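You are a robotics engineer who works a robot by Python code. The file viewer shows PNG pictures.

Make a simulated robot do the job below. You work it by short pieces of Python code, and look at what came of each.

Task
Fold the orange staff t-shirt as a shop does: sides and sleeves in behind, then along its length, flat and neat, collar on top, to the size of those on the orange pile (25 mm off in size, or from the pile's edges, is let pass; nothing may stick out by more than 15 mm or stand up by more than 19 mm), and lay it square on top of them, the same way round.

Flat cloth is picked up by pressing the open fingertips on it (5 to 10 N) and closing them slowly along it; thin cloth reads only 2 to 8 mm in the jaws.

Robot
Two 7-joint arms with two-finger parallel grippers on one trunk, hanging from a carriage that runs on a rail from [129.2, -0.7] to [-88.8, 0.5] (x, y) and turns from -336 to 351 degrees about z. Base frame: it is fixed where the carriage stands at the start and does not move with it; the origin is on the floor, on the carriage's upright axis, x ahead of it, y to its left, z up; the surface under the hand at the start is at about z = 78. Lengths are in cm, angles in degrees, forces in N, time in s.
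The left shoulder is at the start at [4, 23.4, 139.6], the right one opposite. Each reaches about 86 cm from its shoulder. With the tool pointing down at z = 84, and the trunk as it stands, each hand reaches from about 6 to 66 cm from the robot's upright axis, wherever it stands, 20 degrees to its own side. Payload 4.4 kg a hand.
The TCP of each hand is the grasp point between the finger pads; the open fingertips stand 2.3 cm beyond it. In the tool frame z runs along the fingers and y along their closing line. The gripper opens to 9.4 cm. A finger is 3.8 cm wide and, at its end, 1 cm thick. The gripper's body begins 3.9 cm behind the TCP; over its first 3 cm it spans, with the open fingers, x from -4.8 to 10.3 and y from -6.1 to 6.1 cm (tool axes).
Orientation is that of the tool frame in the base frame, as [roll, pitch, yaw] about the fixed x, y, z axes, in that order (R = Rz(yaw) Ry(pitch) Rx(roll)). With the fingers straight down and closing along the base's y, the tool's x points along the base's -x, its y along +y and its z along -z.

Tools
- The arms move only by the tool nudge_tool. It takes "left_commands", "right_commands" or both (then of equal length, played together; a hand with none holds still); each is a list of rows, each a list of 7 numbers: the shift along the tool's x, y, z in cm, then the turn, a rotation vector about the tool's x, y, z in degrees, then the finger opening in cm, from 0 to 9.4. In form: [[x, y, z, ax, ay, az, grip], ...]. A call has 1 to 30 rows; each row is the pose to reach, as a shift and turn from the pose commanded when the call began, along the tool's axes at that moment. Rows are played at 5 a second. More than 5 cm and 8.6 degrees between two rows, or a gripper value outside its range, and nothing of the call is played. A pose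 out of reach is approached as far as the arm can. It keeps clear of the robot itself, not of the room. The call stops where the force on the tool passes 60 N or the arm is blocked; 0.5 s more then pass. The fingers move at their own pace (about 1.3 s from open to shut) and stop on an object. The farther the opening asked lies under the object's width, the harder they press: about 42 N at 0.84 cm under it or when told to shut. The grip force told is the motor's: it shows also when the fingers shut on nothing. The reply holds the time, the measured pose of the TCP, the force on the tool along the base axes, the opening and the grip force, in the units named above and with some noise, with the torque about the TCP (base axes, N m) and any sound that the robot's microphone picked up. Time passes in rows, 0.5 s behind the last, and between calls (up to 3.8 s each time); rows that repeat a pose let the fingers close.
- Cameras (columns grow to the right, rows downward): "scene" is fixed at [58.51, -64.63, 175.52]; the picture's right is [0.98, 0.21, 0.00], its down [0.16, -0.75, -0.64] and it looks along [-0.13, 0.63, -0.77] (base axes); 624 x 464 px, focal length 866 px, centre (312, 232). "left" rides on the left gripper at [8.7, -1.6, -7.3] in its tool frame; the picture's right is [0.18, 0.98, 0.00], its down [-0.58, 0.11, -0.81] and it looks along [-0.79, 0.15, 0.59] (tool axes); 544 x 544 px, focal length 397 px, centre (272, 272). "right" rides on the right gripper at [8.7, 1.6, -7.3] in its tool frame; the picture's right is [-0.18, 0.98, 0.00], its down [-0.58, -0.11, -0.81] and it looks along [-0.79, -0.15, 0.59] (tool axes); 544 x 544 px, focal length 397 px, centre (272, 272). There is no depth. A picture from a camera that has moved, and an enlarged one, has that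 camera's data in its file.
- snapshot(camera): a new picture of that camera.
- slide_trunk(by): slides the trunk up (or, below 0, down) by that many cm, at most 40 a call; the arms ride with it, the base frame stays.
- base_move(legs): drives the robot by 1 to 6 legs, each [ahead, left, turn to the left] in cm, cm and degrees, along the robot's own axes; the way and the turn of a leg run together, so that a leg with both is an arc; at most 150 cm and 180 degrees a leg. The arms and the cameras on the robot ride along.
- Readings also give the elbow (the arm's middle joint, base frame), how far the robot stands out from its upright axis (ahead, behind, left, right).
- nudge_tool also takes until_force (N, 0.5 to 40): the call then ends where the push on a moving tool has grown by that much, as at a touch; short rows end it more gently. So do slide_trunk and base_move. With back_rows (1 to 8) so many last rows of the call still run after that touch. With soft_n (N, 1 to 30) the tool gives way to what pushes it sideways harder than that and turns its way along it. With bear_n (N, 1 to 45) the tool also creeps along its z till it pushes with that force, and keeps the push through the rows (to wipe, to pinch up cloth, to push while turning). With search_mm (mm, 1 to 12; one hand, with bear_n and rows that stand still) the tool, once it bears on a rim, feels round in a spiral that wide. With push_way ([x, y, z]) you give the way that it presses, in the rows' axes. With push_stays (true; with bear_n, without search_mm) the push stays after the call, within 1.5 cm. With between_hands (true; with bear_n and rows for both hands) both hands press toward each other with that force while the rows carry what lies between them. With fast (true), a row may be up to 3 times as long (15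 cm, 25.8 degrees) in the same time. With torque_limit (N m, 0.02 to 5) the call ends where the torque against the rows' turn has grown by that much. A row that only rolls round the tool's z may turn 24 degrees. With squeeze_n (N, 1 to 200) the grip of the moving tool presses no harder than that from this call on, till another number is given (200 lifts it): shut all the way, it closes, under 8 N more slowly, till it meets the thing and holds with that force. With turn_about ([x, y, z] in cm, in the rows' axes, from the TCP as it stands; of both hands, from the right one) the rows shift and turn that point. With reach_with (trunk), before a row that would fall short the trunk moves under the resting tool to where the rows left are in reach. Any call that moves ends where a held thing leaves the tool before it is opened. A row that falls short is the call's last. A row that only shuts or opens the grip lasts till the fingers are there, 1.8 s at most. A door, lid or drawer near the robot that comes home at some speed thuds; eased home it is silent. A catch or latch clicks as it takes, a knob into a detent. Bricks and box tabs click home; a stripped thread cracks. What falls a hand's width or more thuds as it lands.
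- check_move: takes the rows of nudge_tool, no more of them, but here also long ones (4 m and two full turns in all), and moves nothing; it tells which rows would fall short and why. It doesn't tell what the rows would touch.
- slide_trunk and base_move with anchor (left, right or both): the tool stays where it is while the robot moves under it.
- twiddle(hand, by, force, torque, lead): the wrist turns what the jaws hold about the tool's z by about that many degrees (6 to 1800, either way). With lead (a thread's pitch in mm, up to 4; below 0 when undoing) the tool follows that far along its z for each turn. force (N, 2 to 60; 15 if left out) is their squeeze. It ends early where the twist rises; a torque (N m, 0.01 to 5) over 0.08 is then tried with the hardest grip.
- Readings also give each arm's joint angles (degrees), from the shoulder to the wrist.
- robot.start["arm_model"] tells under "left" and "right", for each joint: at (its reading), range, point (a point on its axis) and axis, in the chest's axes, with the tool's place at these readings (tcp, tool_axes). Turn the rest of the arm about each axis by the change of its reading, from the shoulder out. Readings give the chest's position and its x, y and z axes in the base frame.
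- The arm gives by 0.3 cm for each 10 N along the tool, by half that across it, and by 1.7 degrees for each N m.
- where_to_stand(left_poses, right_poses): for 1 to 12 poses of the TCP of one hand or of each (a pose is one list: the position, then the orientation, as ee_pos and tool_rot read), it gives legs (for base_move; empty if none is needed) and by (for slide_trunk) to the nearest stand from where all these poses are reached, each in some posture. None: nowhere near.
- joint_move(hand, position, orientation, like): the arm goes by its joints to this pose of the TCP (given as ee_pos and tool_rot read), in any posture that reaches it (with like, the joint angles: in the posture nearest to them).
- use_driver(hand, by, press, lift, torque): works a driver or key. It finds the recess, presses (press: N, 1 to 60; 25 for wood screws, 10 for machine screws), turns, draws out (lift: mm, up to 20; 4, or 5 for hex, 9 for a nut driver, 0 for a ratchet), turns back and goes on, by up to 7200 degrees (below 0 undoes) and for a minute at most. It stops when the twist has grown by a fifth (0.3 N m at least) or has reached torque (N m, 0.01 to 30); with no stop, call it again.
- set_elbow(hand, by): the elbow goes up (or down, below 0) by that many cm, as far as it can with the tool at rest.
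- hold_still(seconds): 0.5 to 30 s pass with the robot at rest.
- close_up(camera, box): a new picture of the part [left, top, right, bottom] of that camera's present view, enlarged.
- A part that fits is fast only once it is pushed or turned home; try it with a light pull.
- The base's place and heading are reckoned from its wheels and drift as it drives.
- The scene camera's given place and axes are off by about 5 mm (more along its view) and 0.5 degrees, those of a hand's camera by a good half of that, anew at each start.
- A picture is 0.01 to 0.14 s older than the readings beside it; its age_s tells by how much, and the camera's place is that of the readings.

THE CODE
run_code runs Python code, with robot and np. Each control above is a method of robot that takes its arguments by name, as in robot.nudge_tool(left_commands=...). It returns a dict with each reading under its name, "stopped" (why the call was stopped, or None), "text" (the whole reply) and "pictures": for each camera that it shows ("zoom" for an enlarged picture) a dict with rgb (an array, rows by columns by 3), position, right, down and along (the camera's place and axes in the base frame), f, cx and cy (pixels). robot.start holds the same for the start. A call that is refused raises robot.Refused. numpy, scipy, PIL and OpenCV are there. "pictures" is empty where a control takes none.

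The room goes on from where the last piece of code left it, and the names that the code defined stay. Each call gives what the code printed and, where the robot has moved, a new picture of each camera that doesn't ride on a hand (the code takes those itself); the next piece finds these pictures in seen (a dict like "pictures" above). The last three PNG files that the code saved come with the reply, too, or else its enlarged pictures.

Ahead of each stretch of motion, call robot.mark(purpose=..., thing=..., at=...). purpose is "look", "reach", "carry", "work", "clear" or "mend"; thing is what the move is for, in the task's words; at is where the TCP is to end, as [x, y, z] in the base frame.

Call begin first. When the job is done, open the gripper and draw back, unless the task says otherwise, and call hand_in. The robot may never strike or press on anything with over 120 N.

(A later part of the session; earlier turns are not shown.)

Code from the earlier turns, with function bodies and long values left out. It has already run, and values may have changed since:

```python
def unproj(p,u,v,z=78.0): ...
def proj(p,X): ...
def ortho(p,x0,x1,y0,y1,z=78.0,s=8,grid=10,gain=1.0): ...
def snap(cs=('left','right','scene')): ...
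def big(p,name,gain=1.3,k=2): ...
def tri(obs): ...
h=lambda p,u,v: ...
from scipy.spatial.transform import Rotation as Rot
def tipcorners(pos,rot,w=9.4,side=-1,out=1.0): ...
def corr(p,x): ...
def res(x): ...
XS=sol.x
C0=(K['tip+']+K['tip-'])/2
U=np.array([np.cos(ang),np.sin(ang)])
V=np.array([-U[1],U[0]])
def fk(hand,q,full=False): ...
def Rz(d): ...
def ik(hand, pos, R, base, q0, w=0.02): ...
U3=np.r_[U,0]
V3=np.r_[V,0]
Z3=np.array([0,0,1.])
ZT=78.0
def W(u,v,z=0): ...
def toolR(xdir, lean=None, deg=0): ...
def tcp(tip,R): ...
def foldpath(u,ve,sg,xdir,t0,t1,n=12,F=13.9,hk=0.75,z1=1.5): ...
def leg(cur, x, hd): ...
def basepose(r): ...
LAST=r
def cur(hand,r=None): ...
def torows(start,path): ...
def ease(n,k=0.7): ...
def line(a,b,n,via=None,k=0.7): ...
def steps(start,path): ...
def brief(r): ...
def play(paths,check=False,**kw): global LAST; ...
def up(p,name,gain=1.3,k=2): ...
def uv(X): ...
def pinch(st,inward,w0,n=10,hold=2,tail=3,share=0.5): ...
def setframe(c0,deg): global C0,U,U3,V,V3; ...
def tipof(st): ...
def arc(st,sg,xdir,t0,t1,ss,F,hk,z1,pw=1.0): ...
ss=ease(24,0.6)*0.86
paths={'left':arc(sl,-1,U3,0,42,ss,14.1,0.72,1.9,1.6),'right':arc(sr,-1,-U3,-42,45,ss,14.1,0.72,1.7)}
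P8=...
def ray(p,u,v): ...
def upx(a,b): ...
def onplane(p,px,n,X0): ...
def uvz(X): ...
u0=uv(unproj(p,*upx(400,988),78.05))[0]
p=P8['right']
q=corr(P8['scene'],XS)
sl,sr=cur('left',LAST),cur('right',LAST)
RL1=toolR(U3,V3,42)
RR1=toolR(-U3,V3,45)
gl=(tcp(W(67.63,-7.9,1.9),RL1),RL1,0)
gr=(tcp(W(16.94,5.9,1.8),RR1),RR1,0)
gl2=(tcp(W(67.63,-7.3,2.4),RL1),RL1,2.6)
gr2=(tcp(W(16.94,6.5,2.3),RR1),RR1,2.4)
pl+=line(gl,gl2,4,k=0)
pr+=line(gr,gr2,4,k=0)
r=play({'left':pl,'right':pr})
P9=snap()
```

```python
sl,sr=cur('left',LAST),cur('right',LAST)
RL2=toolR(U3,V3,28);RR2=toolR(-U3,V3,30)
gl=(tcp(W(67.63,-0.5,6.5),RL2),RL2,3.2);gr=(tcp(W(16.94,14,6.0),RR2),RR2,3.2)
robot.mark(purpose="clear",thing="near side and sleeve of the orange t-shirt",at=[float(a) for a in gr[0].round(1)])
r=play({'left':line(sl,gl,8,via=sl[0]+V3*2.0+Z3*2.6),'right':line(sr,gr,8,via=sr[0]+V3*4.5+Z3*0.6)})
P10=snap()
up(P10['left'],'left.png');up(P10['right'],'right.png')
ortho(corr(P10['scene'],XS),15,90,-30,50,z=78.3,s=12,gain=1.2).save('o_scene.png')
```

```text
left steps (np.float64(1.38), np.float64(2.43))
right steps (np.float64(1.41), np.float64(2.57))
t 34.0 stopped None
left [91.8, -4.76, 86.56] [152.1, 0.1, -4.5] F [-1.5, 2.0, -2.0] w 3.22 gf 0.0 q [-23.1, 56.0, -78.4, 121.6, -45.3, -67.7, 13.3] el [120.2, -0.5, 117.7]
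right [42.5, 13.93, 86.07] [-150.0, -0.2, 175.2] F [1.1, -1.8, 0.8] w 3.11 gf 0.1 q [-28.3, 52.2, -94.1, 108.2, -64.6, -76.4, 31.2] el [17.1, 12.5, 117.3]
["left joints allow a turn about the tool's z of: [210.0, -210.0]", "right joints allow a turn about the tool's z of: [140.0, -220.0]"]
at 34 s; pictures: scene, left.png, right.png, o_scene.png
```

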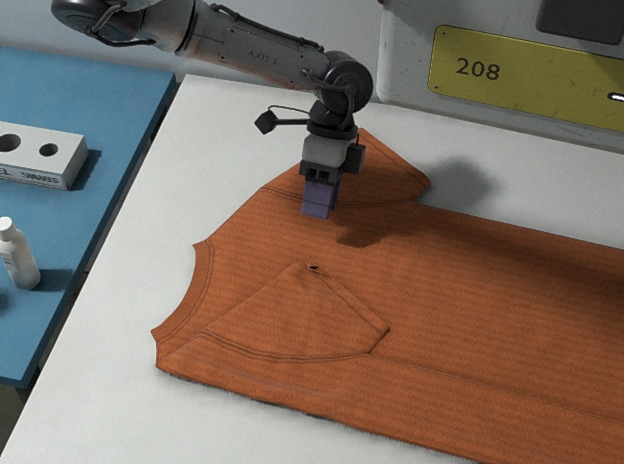

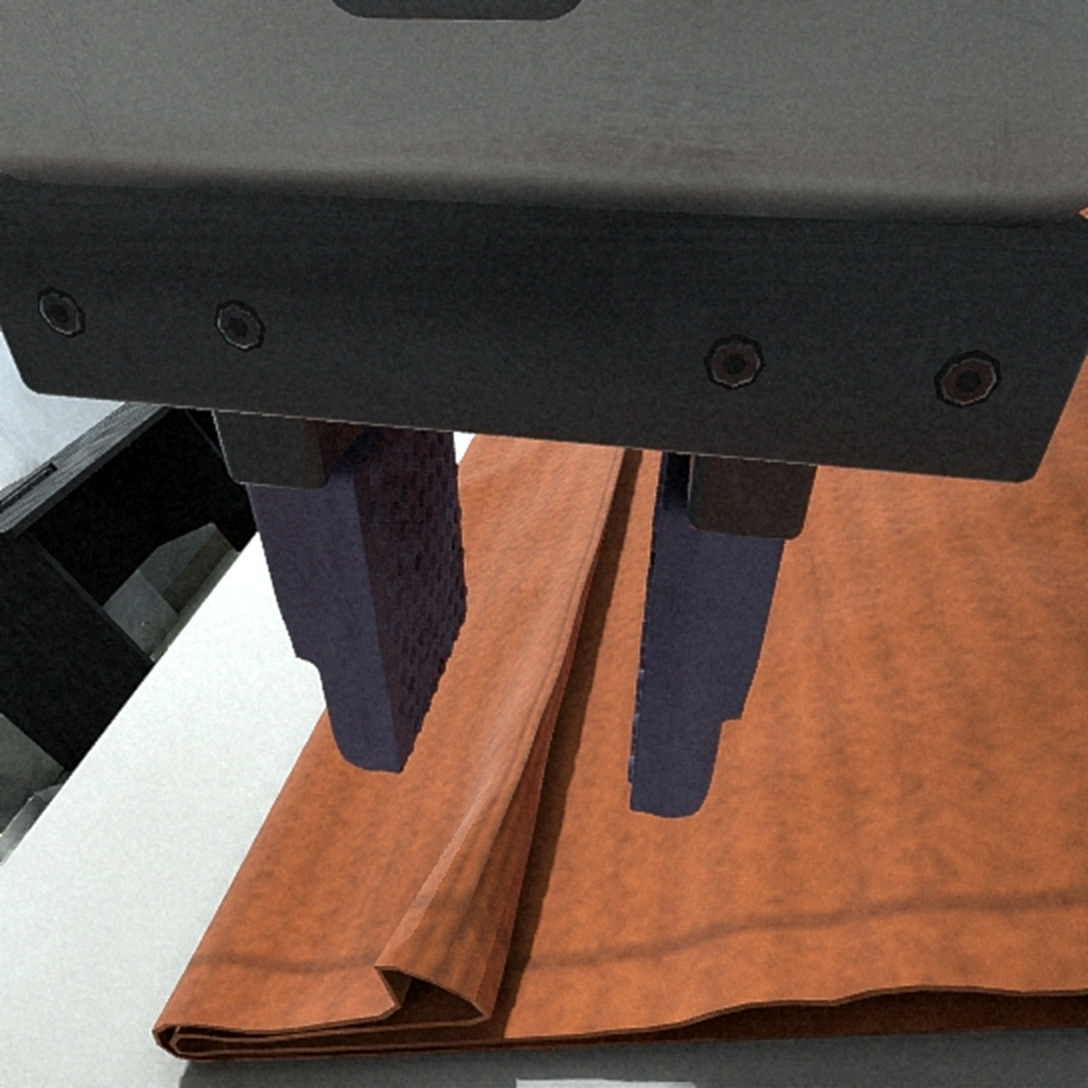

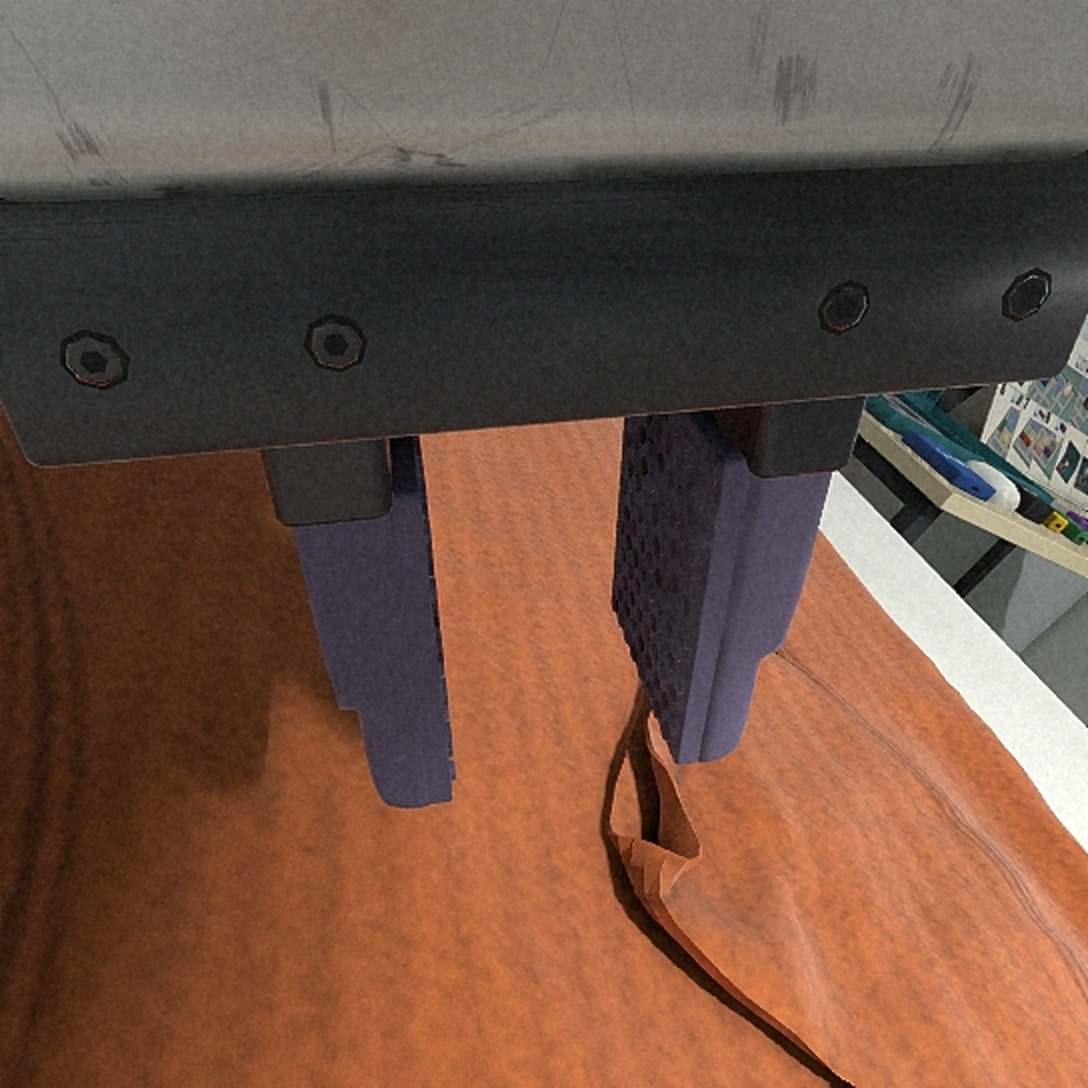

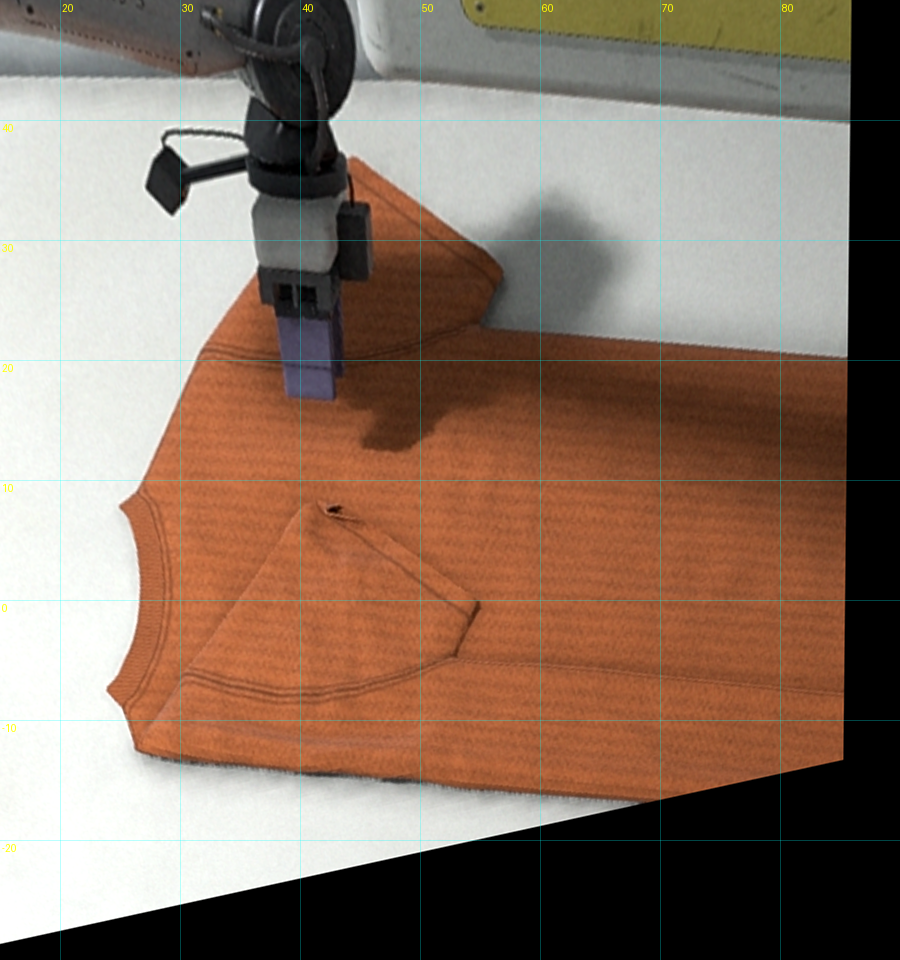

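```python
r=robot.close_up(camera='left',box=[250,0,480,230]); a=r['pictures']['zoom'];up(a,'z1.png')
r=robot.close_up(camera='right',box=[150,50,300,200]); a=r['pictures']['zoom'];up(a,'z2.png')
r=robot.close_up(camera='scene',box=[270,240,374,318]); a=r['pictures']['zoom'];big(a,'z3.png')
p=P10['left']
for nm,a in[('bottom',(185,1060)),('bottom2',(800,1048))]: print(nm,uvz(unproj(p,*upx(*a),78.05)))
u0=uv(unproj(p,*upx(500,1055),78.05))[0]
for nm,a in[('outer',(154,1033)),('top',(170,1025)),('bend',(488,1018)),('corner',(375,967)),('valley',(398,1008))]: print(nm,uvz(onplane(p,upx(*a),U3,W(u0,0))))
p=P10['right']
for nm,a in[('low tip',(612,835)),('top tip',(699,855)),('seam',(642,840))]:
    print(nm,[uvz(unproj(p,*upx(*a),z)) for z in(78.6,79.3,80)])
```

```text
bottom [ 7.006e+01 -1.341e+01  5.000e-02]
bottom2 [7.008e+01 1.390e+00 5.000e-02]
outer [ 70.09 -13.09   1.43]
top [ 70.09 -12.23   1.75]
bend [70.09 -3.89  1.45]
corner [70.09 -5.17  3.38]
valley [70.09 -5.62  1.96]
low tip [array([19.02,  8.45,  0.6 ]), array([18.44,  9.08,  1.3 ]), array([17.86,  9.72,  2.  ])]
top tip [array([18.89,  5.75,  0.6 ]), array([18.32,  6.53,  1.3 ]), array([17.75,  7.31,  2.  ])]
seam [array([19.03,  7.53,  0.6 ]), array([18.45,  8.21,  1.3 ]), array([17.87,  8.9 ,  2.  ])]
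at 34 s; pictures: z1.png, z2.png, z3.png
```

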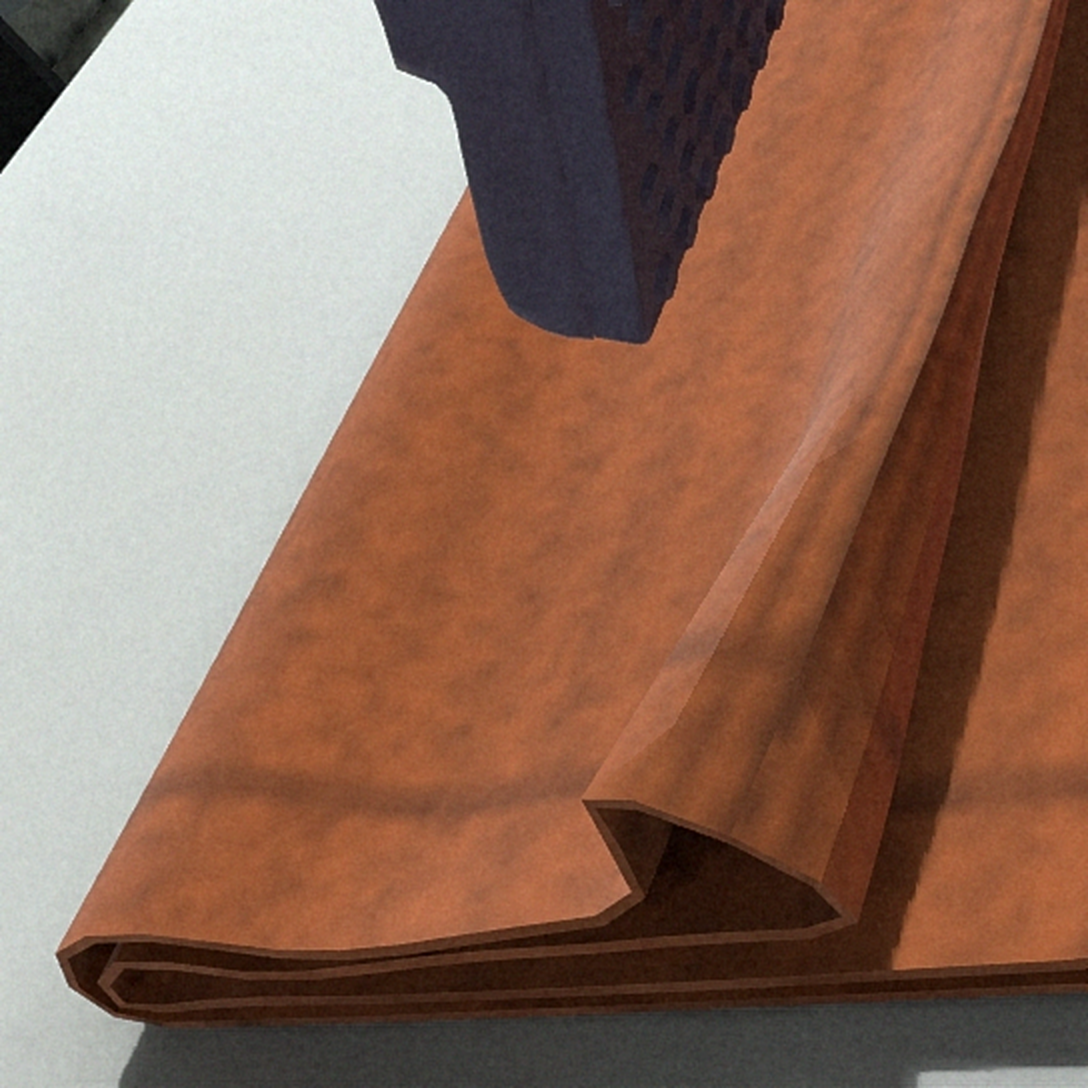

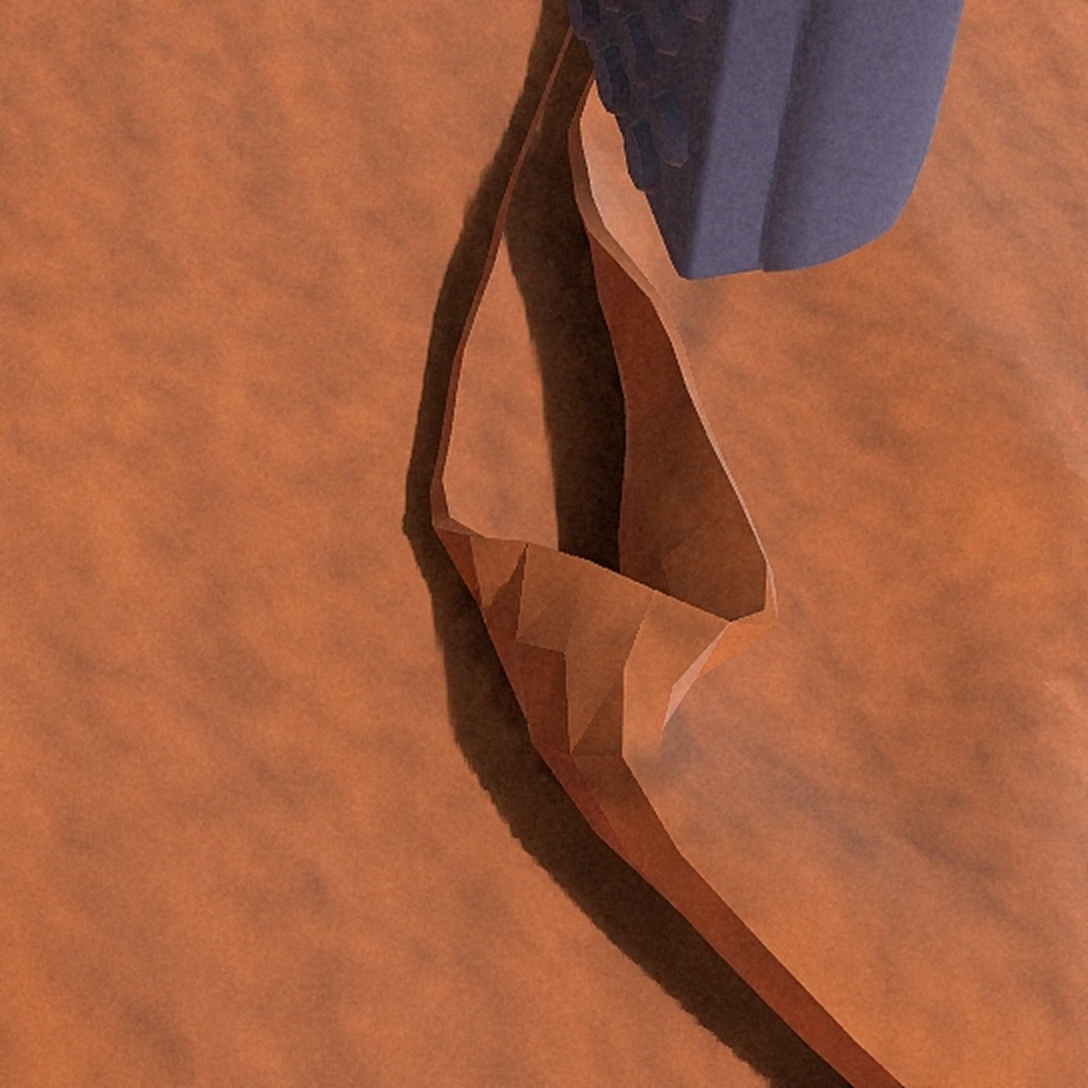

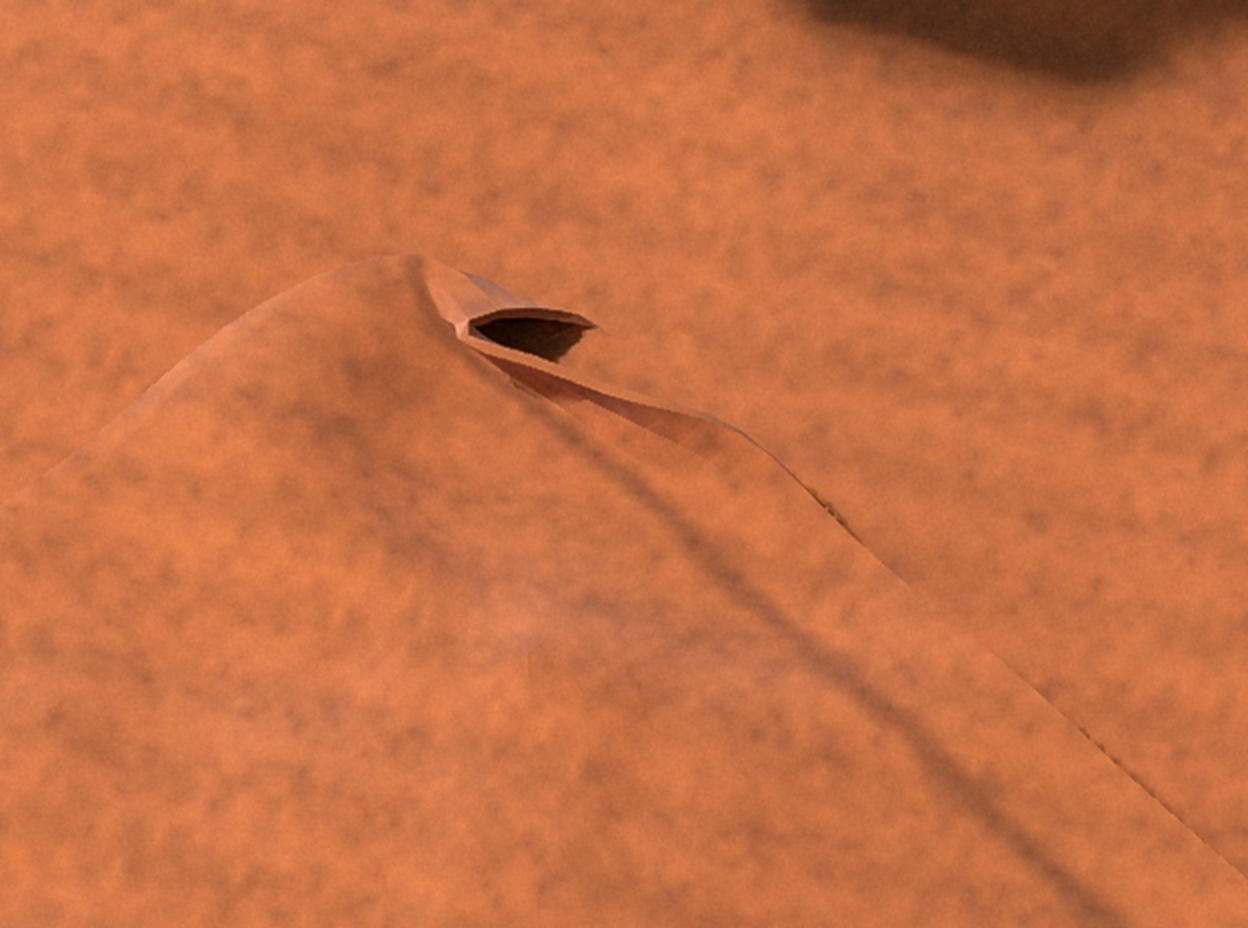

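```python
from scipy.interpolate import PchipInterpolator
def spline(keys,ns):
    # keys: list of (pos,R,grip); ns: rows between keys; smooth, monotone between keys
    t=np.r_[0,np.cumsum(ns)];tt=np.arange(1,t[-1]+1)
    R0=keys[0][1];rv=[np.zeros(3)]
    Y=np.array([np.r_[k[0],Rot.from_matrix(k[1]@R0.T).as_rotvec(),k[2]] for k in keys])
    f=PchipInterpolator(np.r_[-1,t,t[-1]+1],np.vstack([Y[0],Y,Y[-1]]))
    return [(y[:3],Rot.from_rotvec(y[3:6]).as_matrix()@R0,y[6]) for y in f(tt)]
def K_(u,v,z,R,g): return (tcp(W(u,v,z),R),R,g)
sl,sr=cur('left',LAST),cur('right',LAST)
Ra=toolR(U3,V3,10);Rb=toolR(-U3,V3,10)
pl=spline([sl,K_(68.6,-7.5,4.6,Ra,1.2),K_(68.6,-8.8,1.7,Ra,1.2),K_(68.6,-1.5,1.25,Ra,1.2),K_(68.2,3.5,4.5,toolR(U3,V3,6),2.2)],[5,4,9,4])
pr=spline([sr,K_(18.3,4.5,4.2,Rb,1.2),K_(18.3,3.0,1.6,Rb,1.2),K_(18.3,11.5,1.2,Rb,1.2),K_(17.8,16.5,4.5,toolR(-U3,V3,6),2.2)],[5,4,9,4])
robot.mark(purpose="work",thing="smooth the curled hem corner and cuff of the orange t-shirt",at=[float(a) for a in pr[-1][0].round(1)])
r=play({'left':pl,'right':pr})
P11=snap()
up(P11['left'],'left.png');up(P11['right'],'right.png')
ortho(corr(P11['scene'],XS),15,90,-30,50,z=78.3,s=12,gain=1.2).save('o_scene.png')
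```

```text
left steps (np.float64(2.18), np.float64(5.3))
right steps (np.float64(2.94), np.float64(5.92))
t 39.2 stopped None
left [92.63, -1.56, 84.74] [173.8, -0.1, -4.5] F [-0.3, -0.9, -1.3] w 2.05 gf 0.2 q [-19.1, 57.3, -78.9, 122.4, -17.6, -64.2, 2.4] el [120.6, -2.3, 117.9]
right [43.46, 15.47, 84.73] [-173.9, 0.1, 175.2] F [0.2, -0.4, 0.3] w 2.31 gf 0.1 q [-24.4, 54.0, -92.7, 114.4, -36.1, -66.1, 17.9] el [16.1, 10.6, 117.3]
["left joints allow a turn about the tool's z of: [210.0, -280.0]", "right joints allow a turn about the tool's z of: [190.0, -220.0]"]
at 39 s; pictures: scene, left.png, right.png, o_scene.png
```

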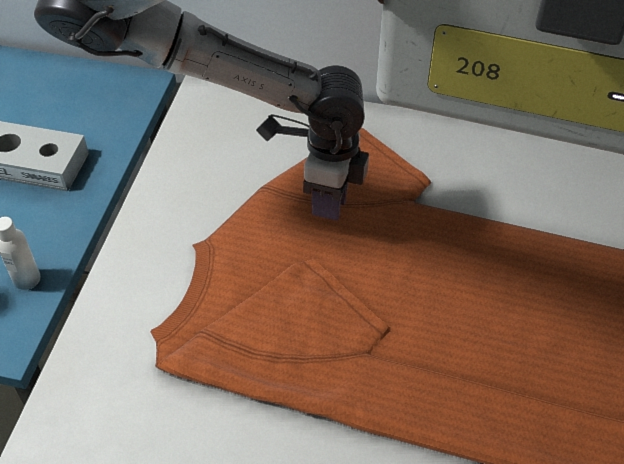

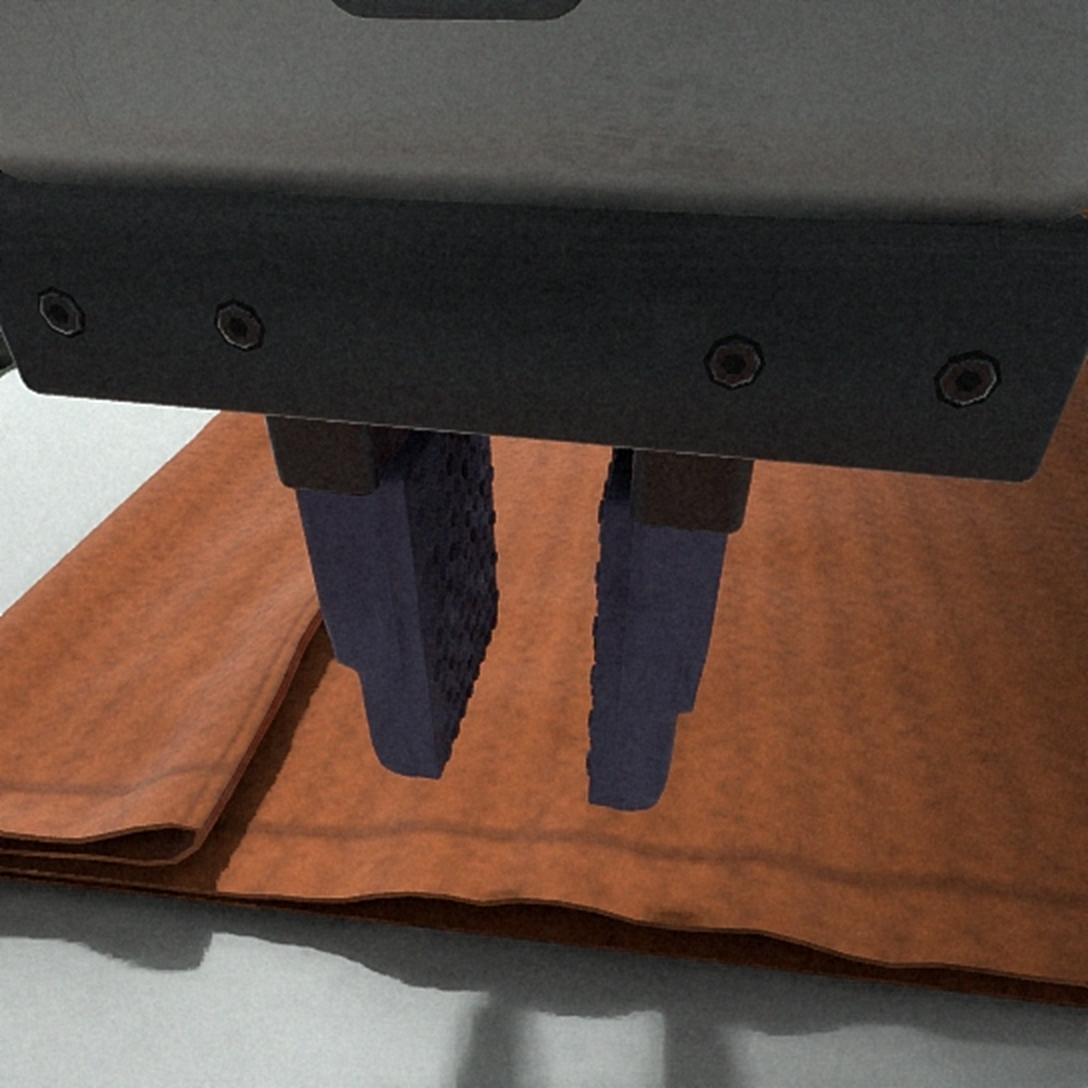

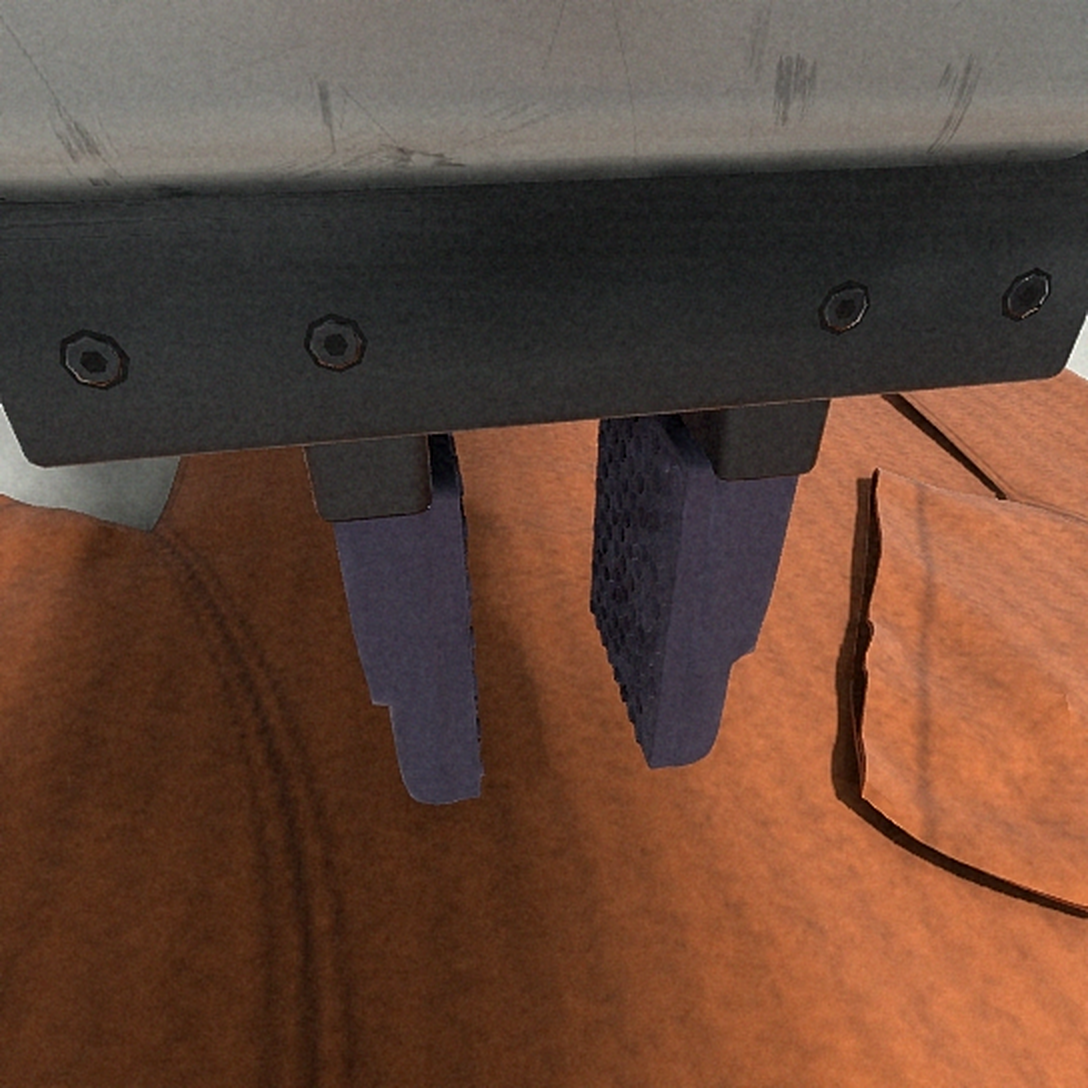

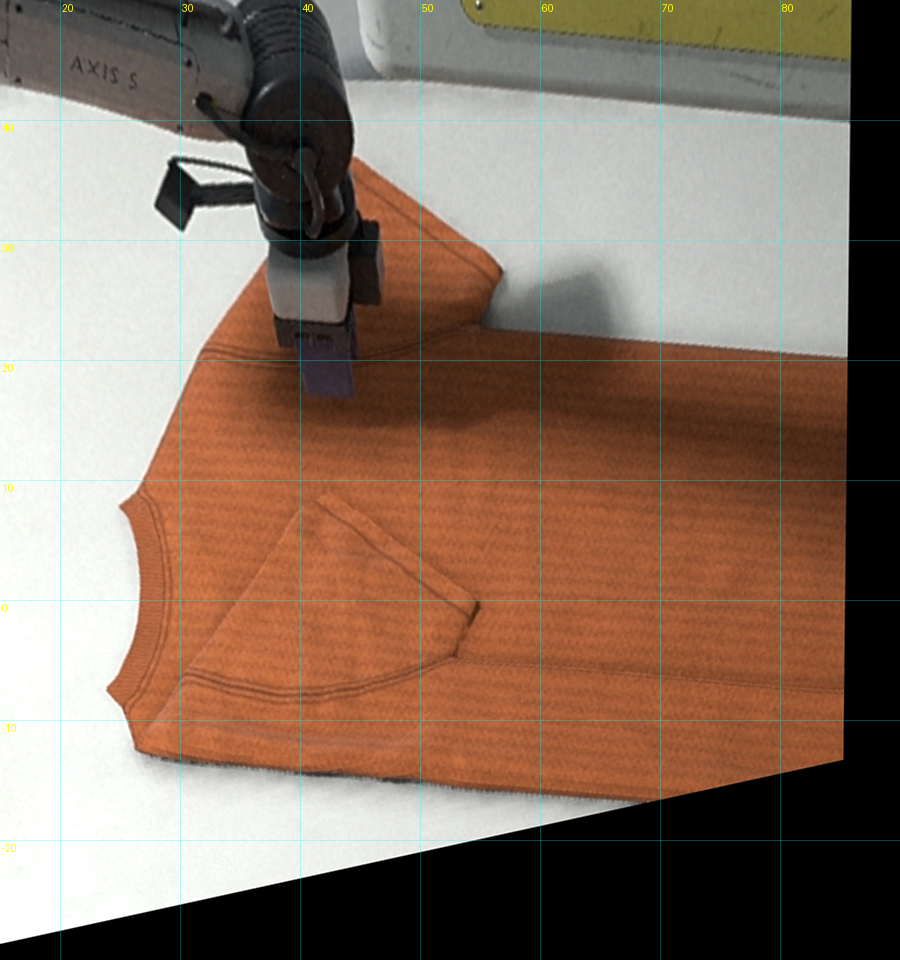

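```python
sl,sr=cur('left',LAST),cur('right',LAST)
RL=toolR(U3);RR=toolR(-U3)
gl=K_(67.8,22.7,1.3,RL,3.5);gr=K_(17.6,34.8,1.3,RR,3.5)
paths={'left':line(sl,gl,11,via=tcp(W(67.8,21,6),RL)),'right':line(sr,gr,11,via=tcp(W(17.6,33,6),RR))}
B=(67.2,-0.33,139.64,-95.2)
for hd in paths:
    q=np.array(LAST[hd+'_joint angles'])
    for p,R,g in paths[hd][2::4]:
        q,e,el=ik(hd,p,R,B,q);print(hd,p.round(1),q.round(0),round(e,2),el.round(0))
r=play(paths,check=True)
if 'every row' in r['text']:
    robot.mark(purpose="reach",thing="far sleeve tip and hem corner of the orange t-shirt",at=[float(a) for a in gr[0].round(1)])
    r=play(paths)
    P12=snap()
    up(P12['left'],'left.png');up(P12['right'],'right.png')
```

```text
left [93.   4.8 85.1] [-25.  56. -81. 120. -26. -64.   7.] 0.0 [120.   0. 118.]
left [93.6 14.7 83.9] [-33.  52. -85. 111. -36. -62.  16.] 0.0 [119.   5. 118.]
left [93.8 17.3 81.6] [-33.  49. -85. 104. -36. -59.  17.] 0.0 [118.   6. 117.]
right [43.9 21.4 85.1] [-29.  52. -95. 109. -42. -66.  23.] 0.0 [ 17.  13. 117.]
right [44.5 30.9 83.9] [-35.  46. -97.  95. -48. -64.  32.] 0.0 [ 21.  17. 117.]
right [44.7 33.5 81.6] [-36.  42. -97.  88. -48. -61.  35.] 0.0 [ 22.  18. 116.]
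left steps (np.float64(2.94), np.float64(0.79))
right steps (np.float64(2.78), np.float64(0.77))
every row is in reach
left steps (np.float64(2.94), np.float64(0.79))
right steps (np.float64(2.78), np.float64(0.77))
t 41.9 stopped None
left [93.82, 17.31, 81.63] [179.8, 0.1, -5.0] F [-0.4, -2.1, 0.3] w 3.48 gf 0.1 q [-33.5, 49.0, -85.1, 103.8, -35.9, -58.4, 17.1] el [117.6, 5.8, 117.0]
right [44.7, 33.41, 81.7] [-180.0, -0.2, 175.2] F [0.4, 0.0, -0.2] w 3.47 gf 0.1 q [-36.2, 42.3, -96.6, 87.8, -48.1, -60.5, 34.9] el [22.4, 17.7, 115.8]
["left joints allow a turn about the tool's z of: [220.0, -190.0]", "right joints allow a turn about the tool's z of: [160.0, -230.0]"]
at 42 s; pictures: scene, left.png, right.png
```

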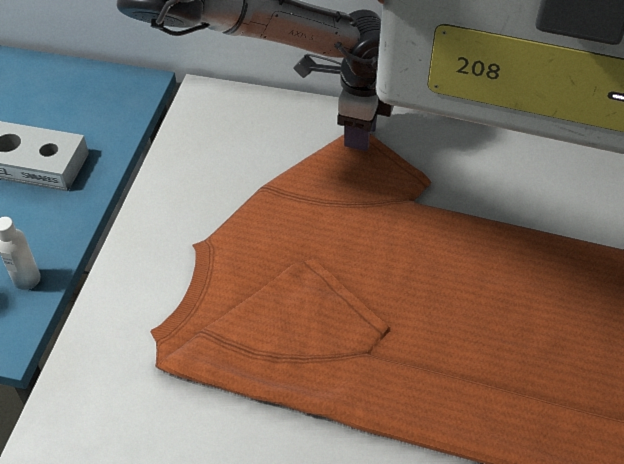

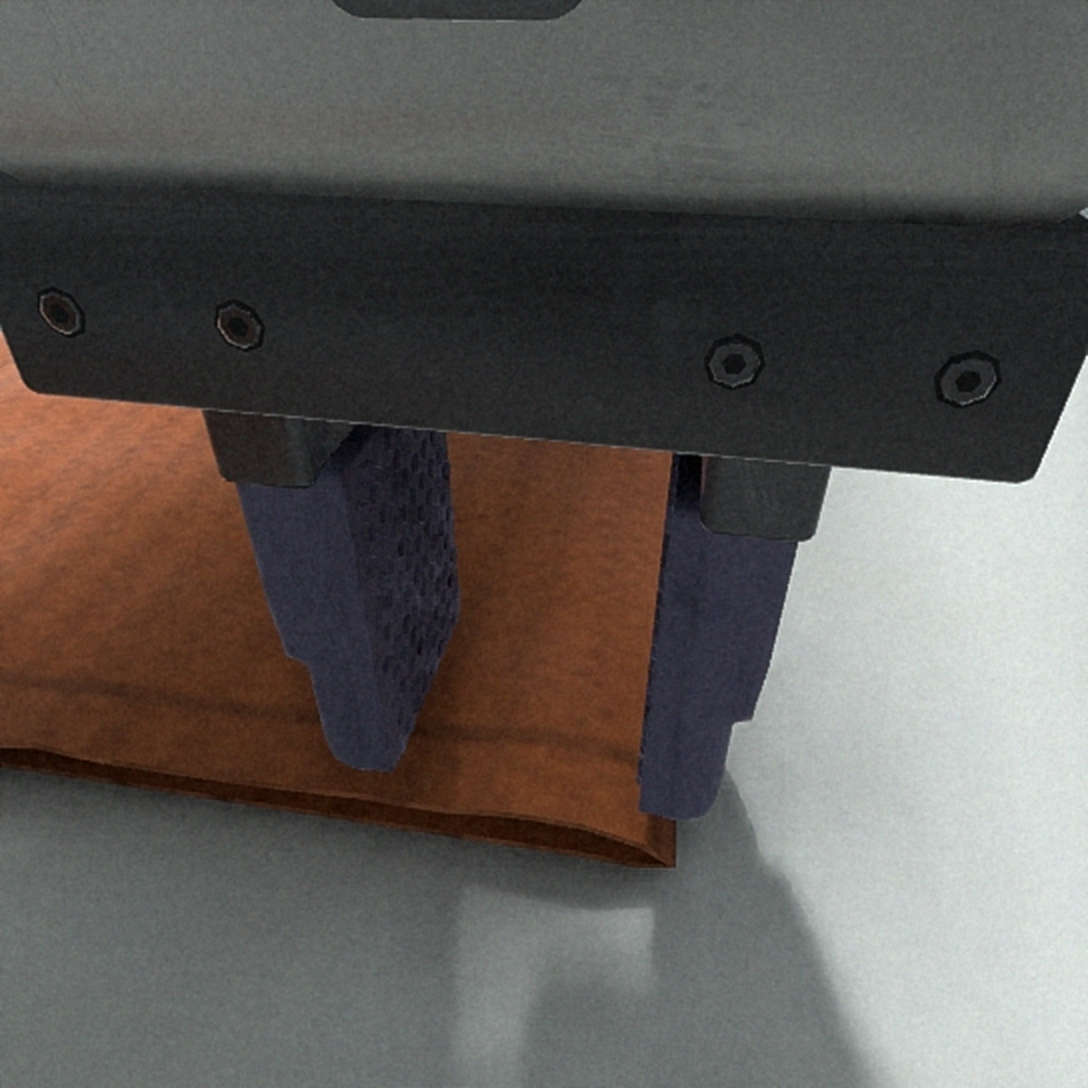

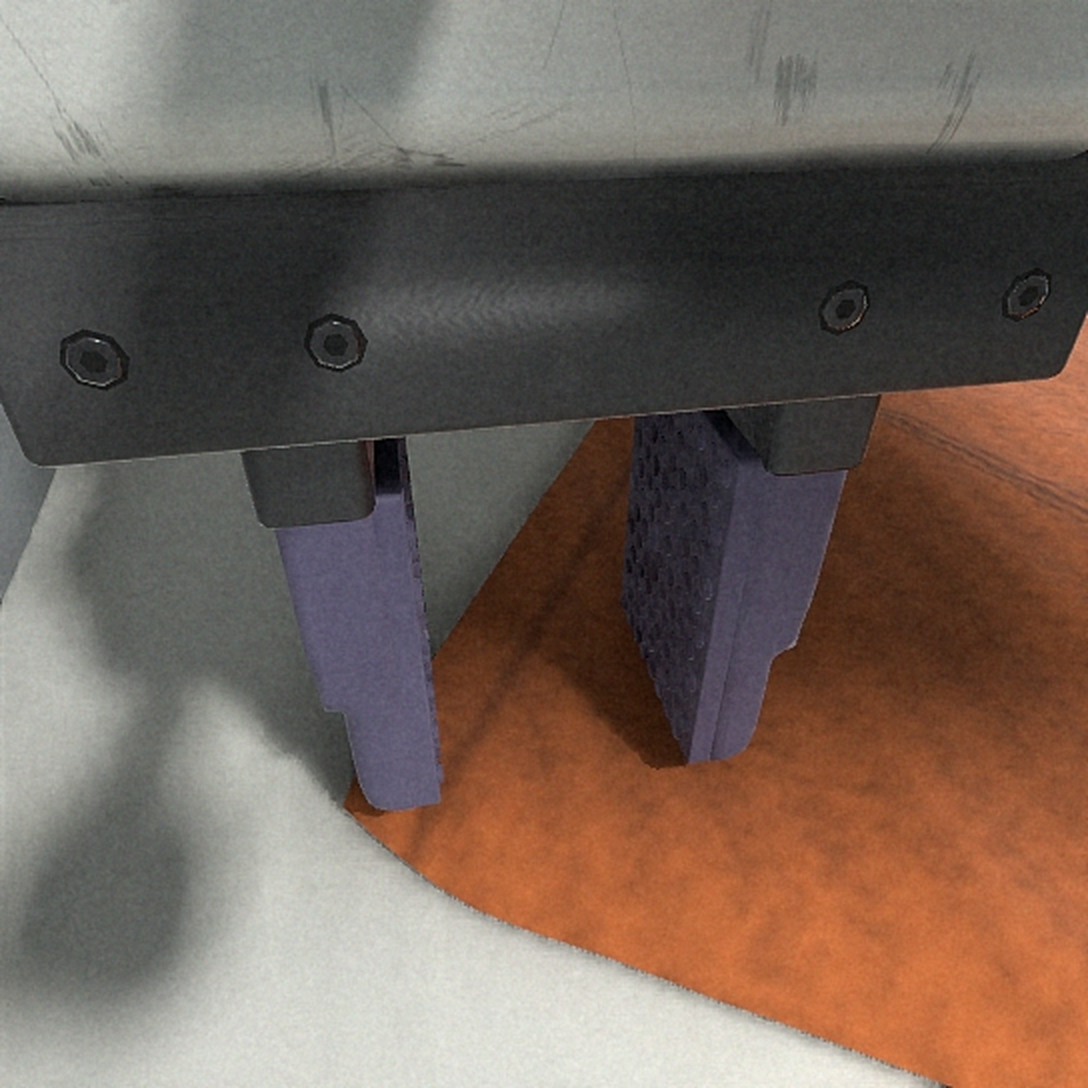

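```python
hc=uvz(unproj(P12['left'],*upx(675,866),78.25));tc=uvz(unproj(P12['right'],*upx(345,805),78.3));print(hc,tc)
sl,sr=cur('left',LAST),cur('right',LAST)
print(uvz(tipof(sl)),uvz(tipof(sr)))
def pinch2(st,R,target,inward,w0,n=9,hold=8,tail=3,share=0.5):
    t=np.r_[target[:2],st[0][2]]
    out=[(st[0]+(t-st[0])*min(1,(i+1)/2),R,w0) for i in range(hold)]
    ws=list(np.linspace(w0,0,n+1)[1:])+[0]*tail;prev=w0
    for w in ws:
        out.append((t+inward*share*(w0-max(prev,0.45)),R,w));prev=w
    return out
tl=W(hc[0]-2.3,hc[1]-2.4);tr=W(tc[0]+0.7,tc[1]-3.2)
robot.mark(purpose="reach",thing="far sleeve tip and hem corner of the orange t-shirt",at=[float(a) for a in (tr-V3*1.5+Z3*2.55).round(1)])
r=play({'left':pinch2(sl,RL,tl,-V3,3.5,share=0.55),'right':pinch2(sr,RR,tr,-V3,3.5,share=0.55)},bear_n=7)
P13=snap()
up(P13['left'],'left.png');up(P13['right'],'right.png')
ortho(corr(P13['scene'],XS),15,90,-30,50,z=78.3,s=12,gain=1.2).save('o_scene.png')
```

```text
[69.86 24.94  0.25] [16.9  38.04  0.3 ]
[67.85 22.68  1.33] [17.58 34.75  1.4 ]
left steps (np.float64(0.21), np.float64(0.42))
right steps (np.float64(0.21), np.float64(0.25))
t 46.5 stopped None
left [93.37, 15.77, 80.53] [-179.8, 0.0, -4.6] F [-0.2, 2.2, 6.0] w 0.45 gf 27.1 q [-31.7, 48.4, -84.2, 103.6, -32.6, -57.7, 15.1] el [117.3, 5.2, 116.3]
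right [44.66, 32.13, 80.58] [179.6, 0.4, 175.6] F [2.3, 2.4, 5.9] w 0.33 gf 13.2 q [-34.7, 42.4, -95.8, 87.9, -46.5, -58.5, 33.3] el [22.2, 17.0, 115.4]
["left joints allow a turn about the tool's z of: [220.0, -200.0]", "right joints allow a turn about the tool's z of: [160.0, -230.0]"]
at 46 s; pictures: scene, left.png, right.png, o_scene.png
```

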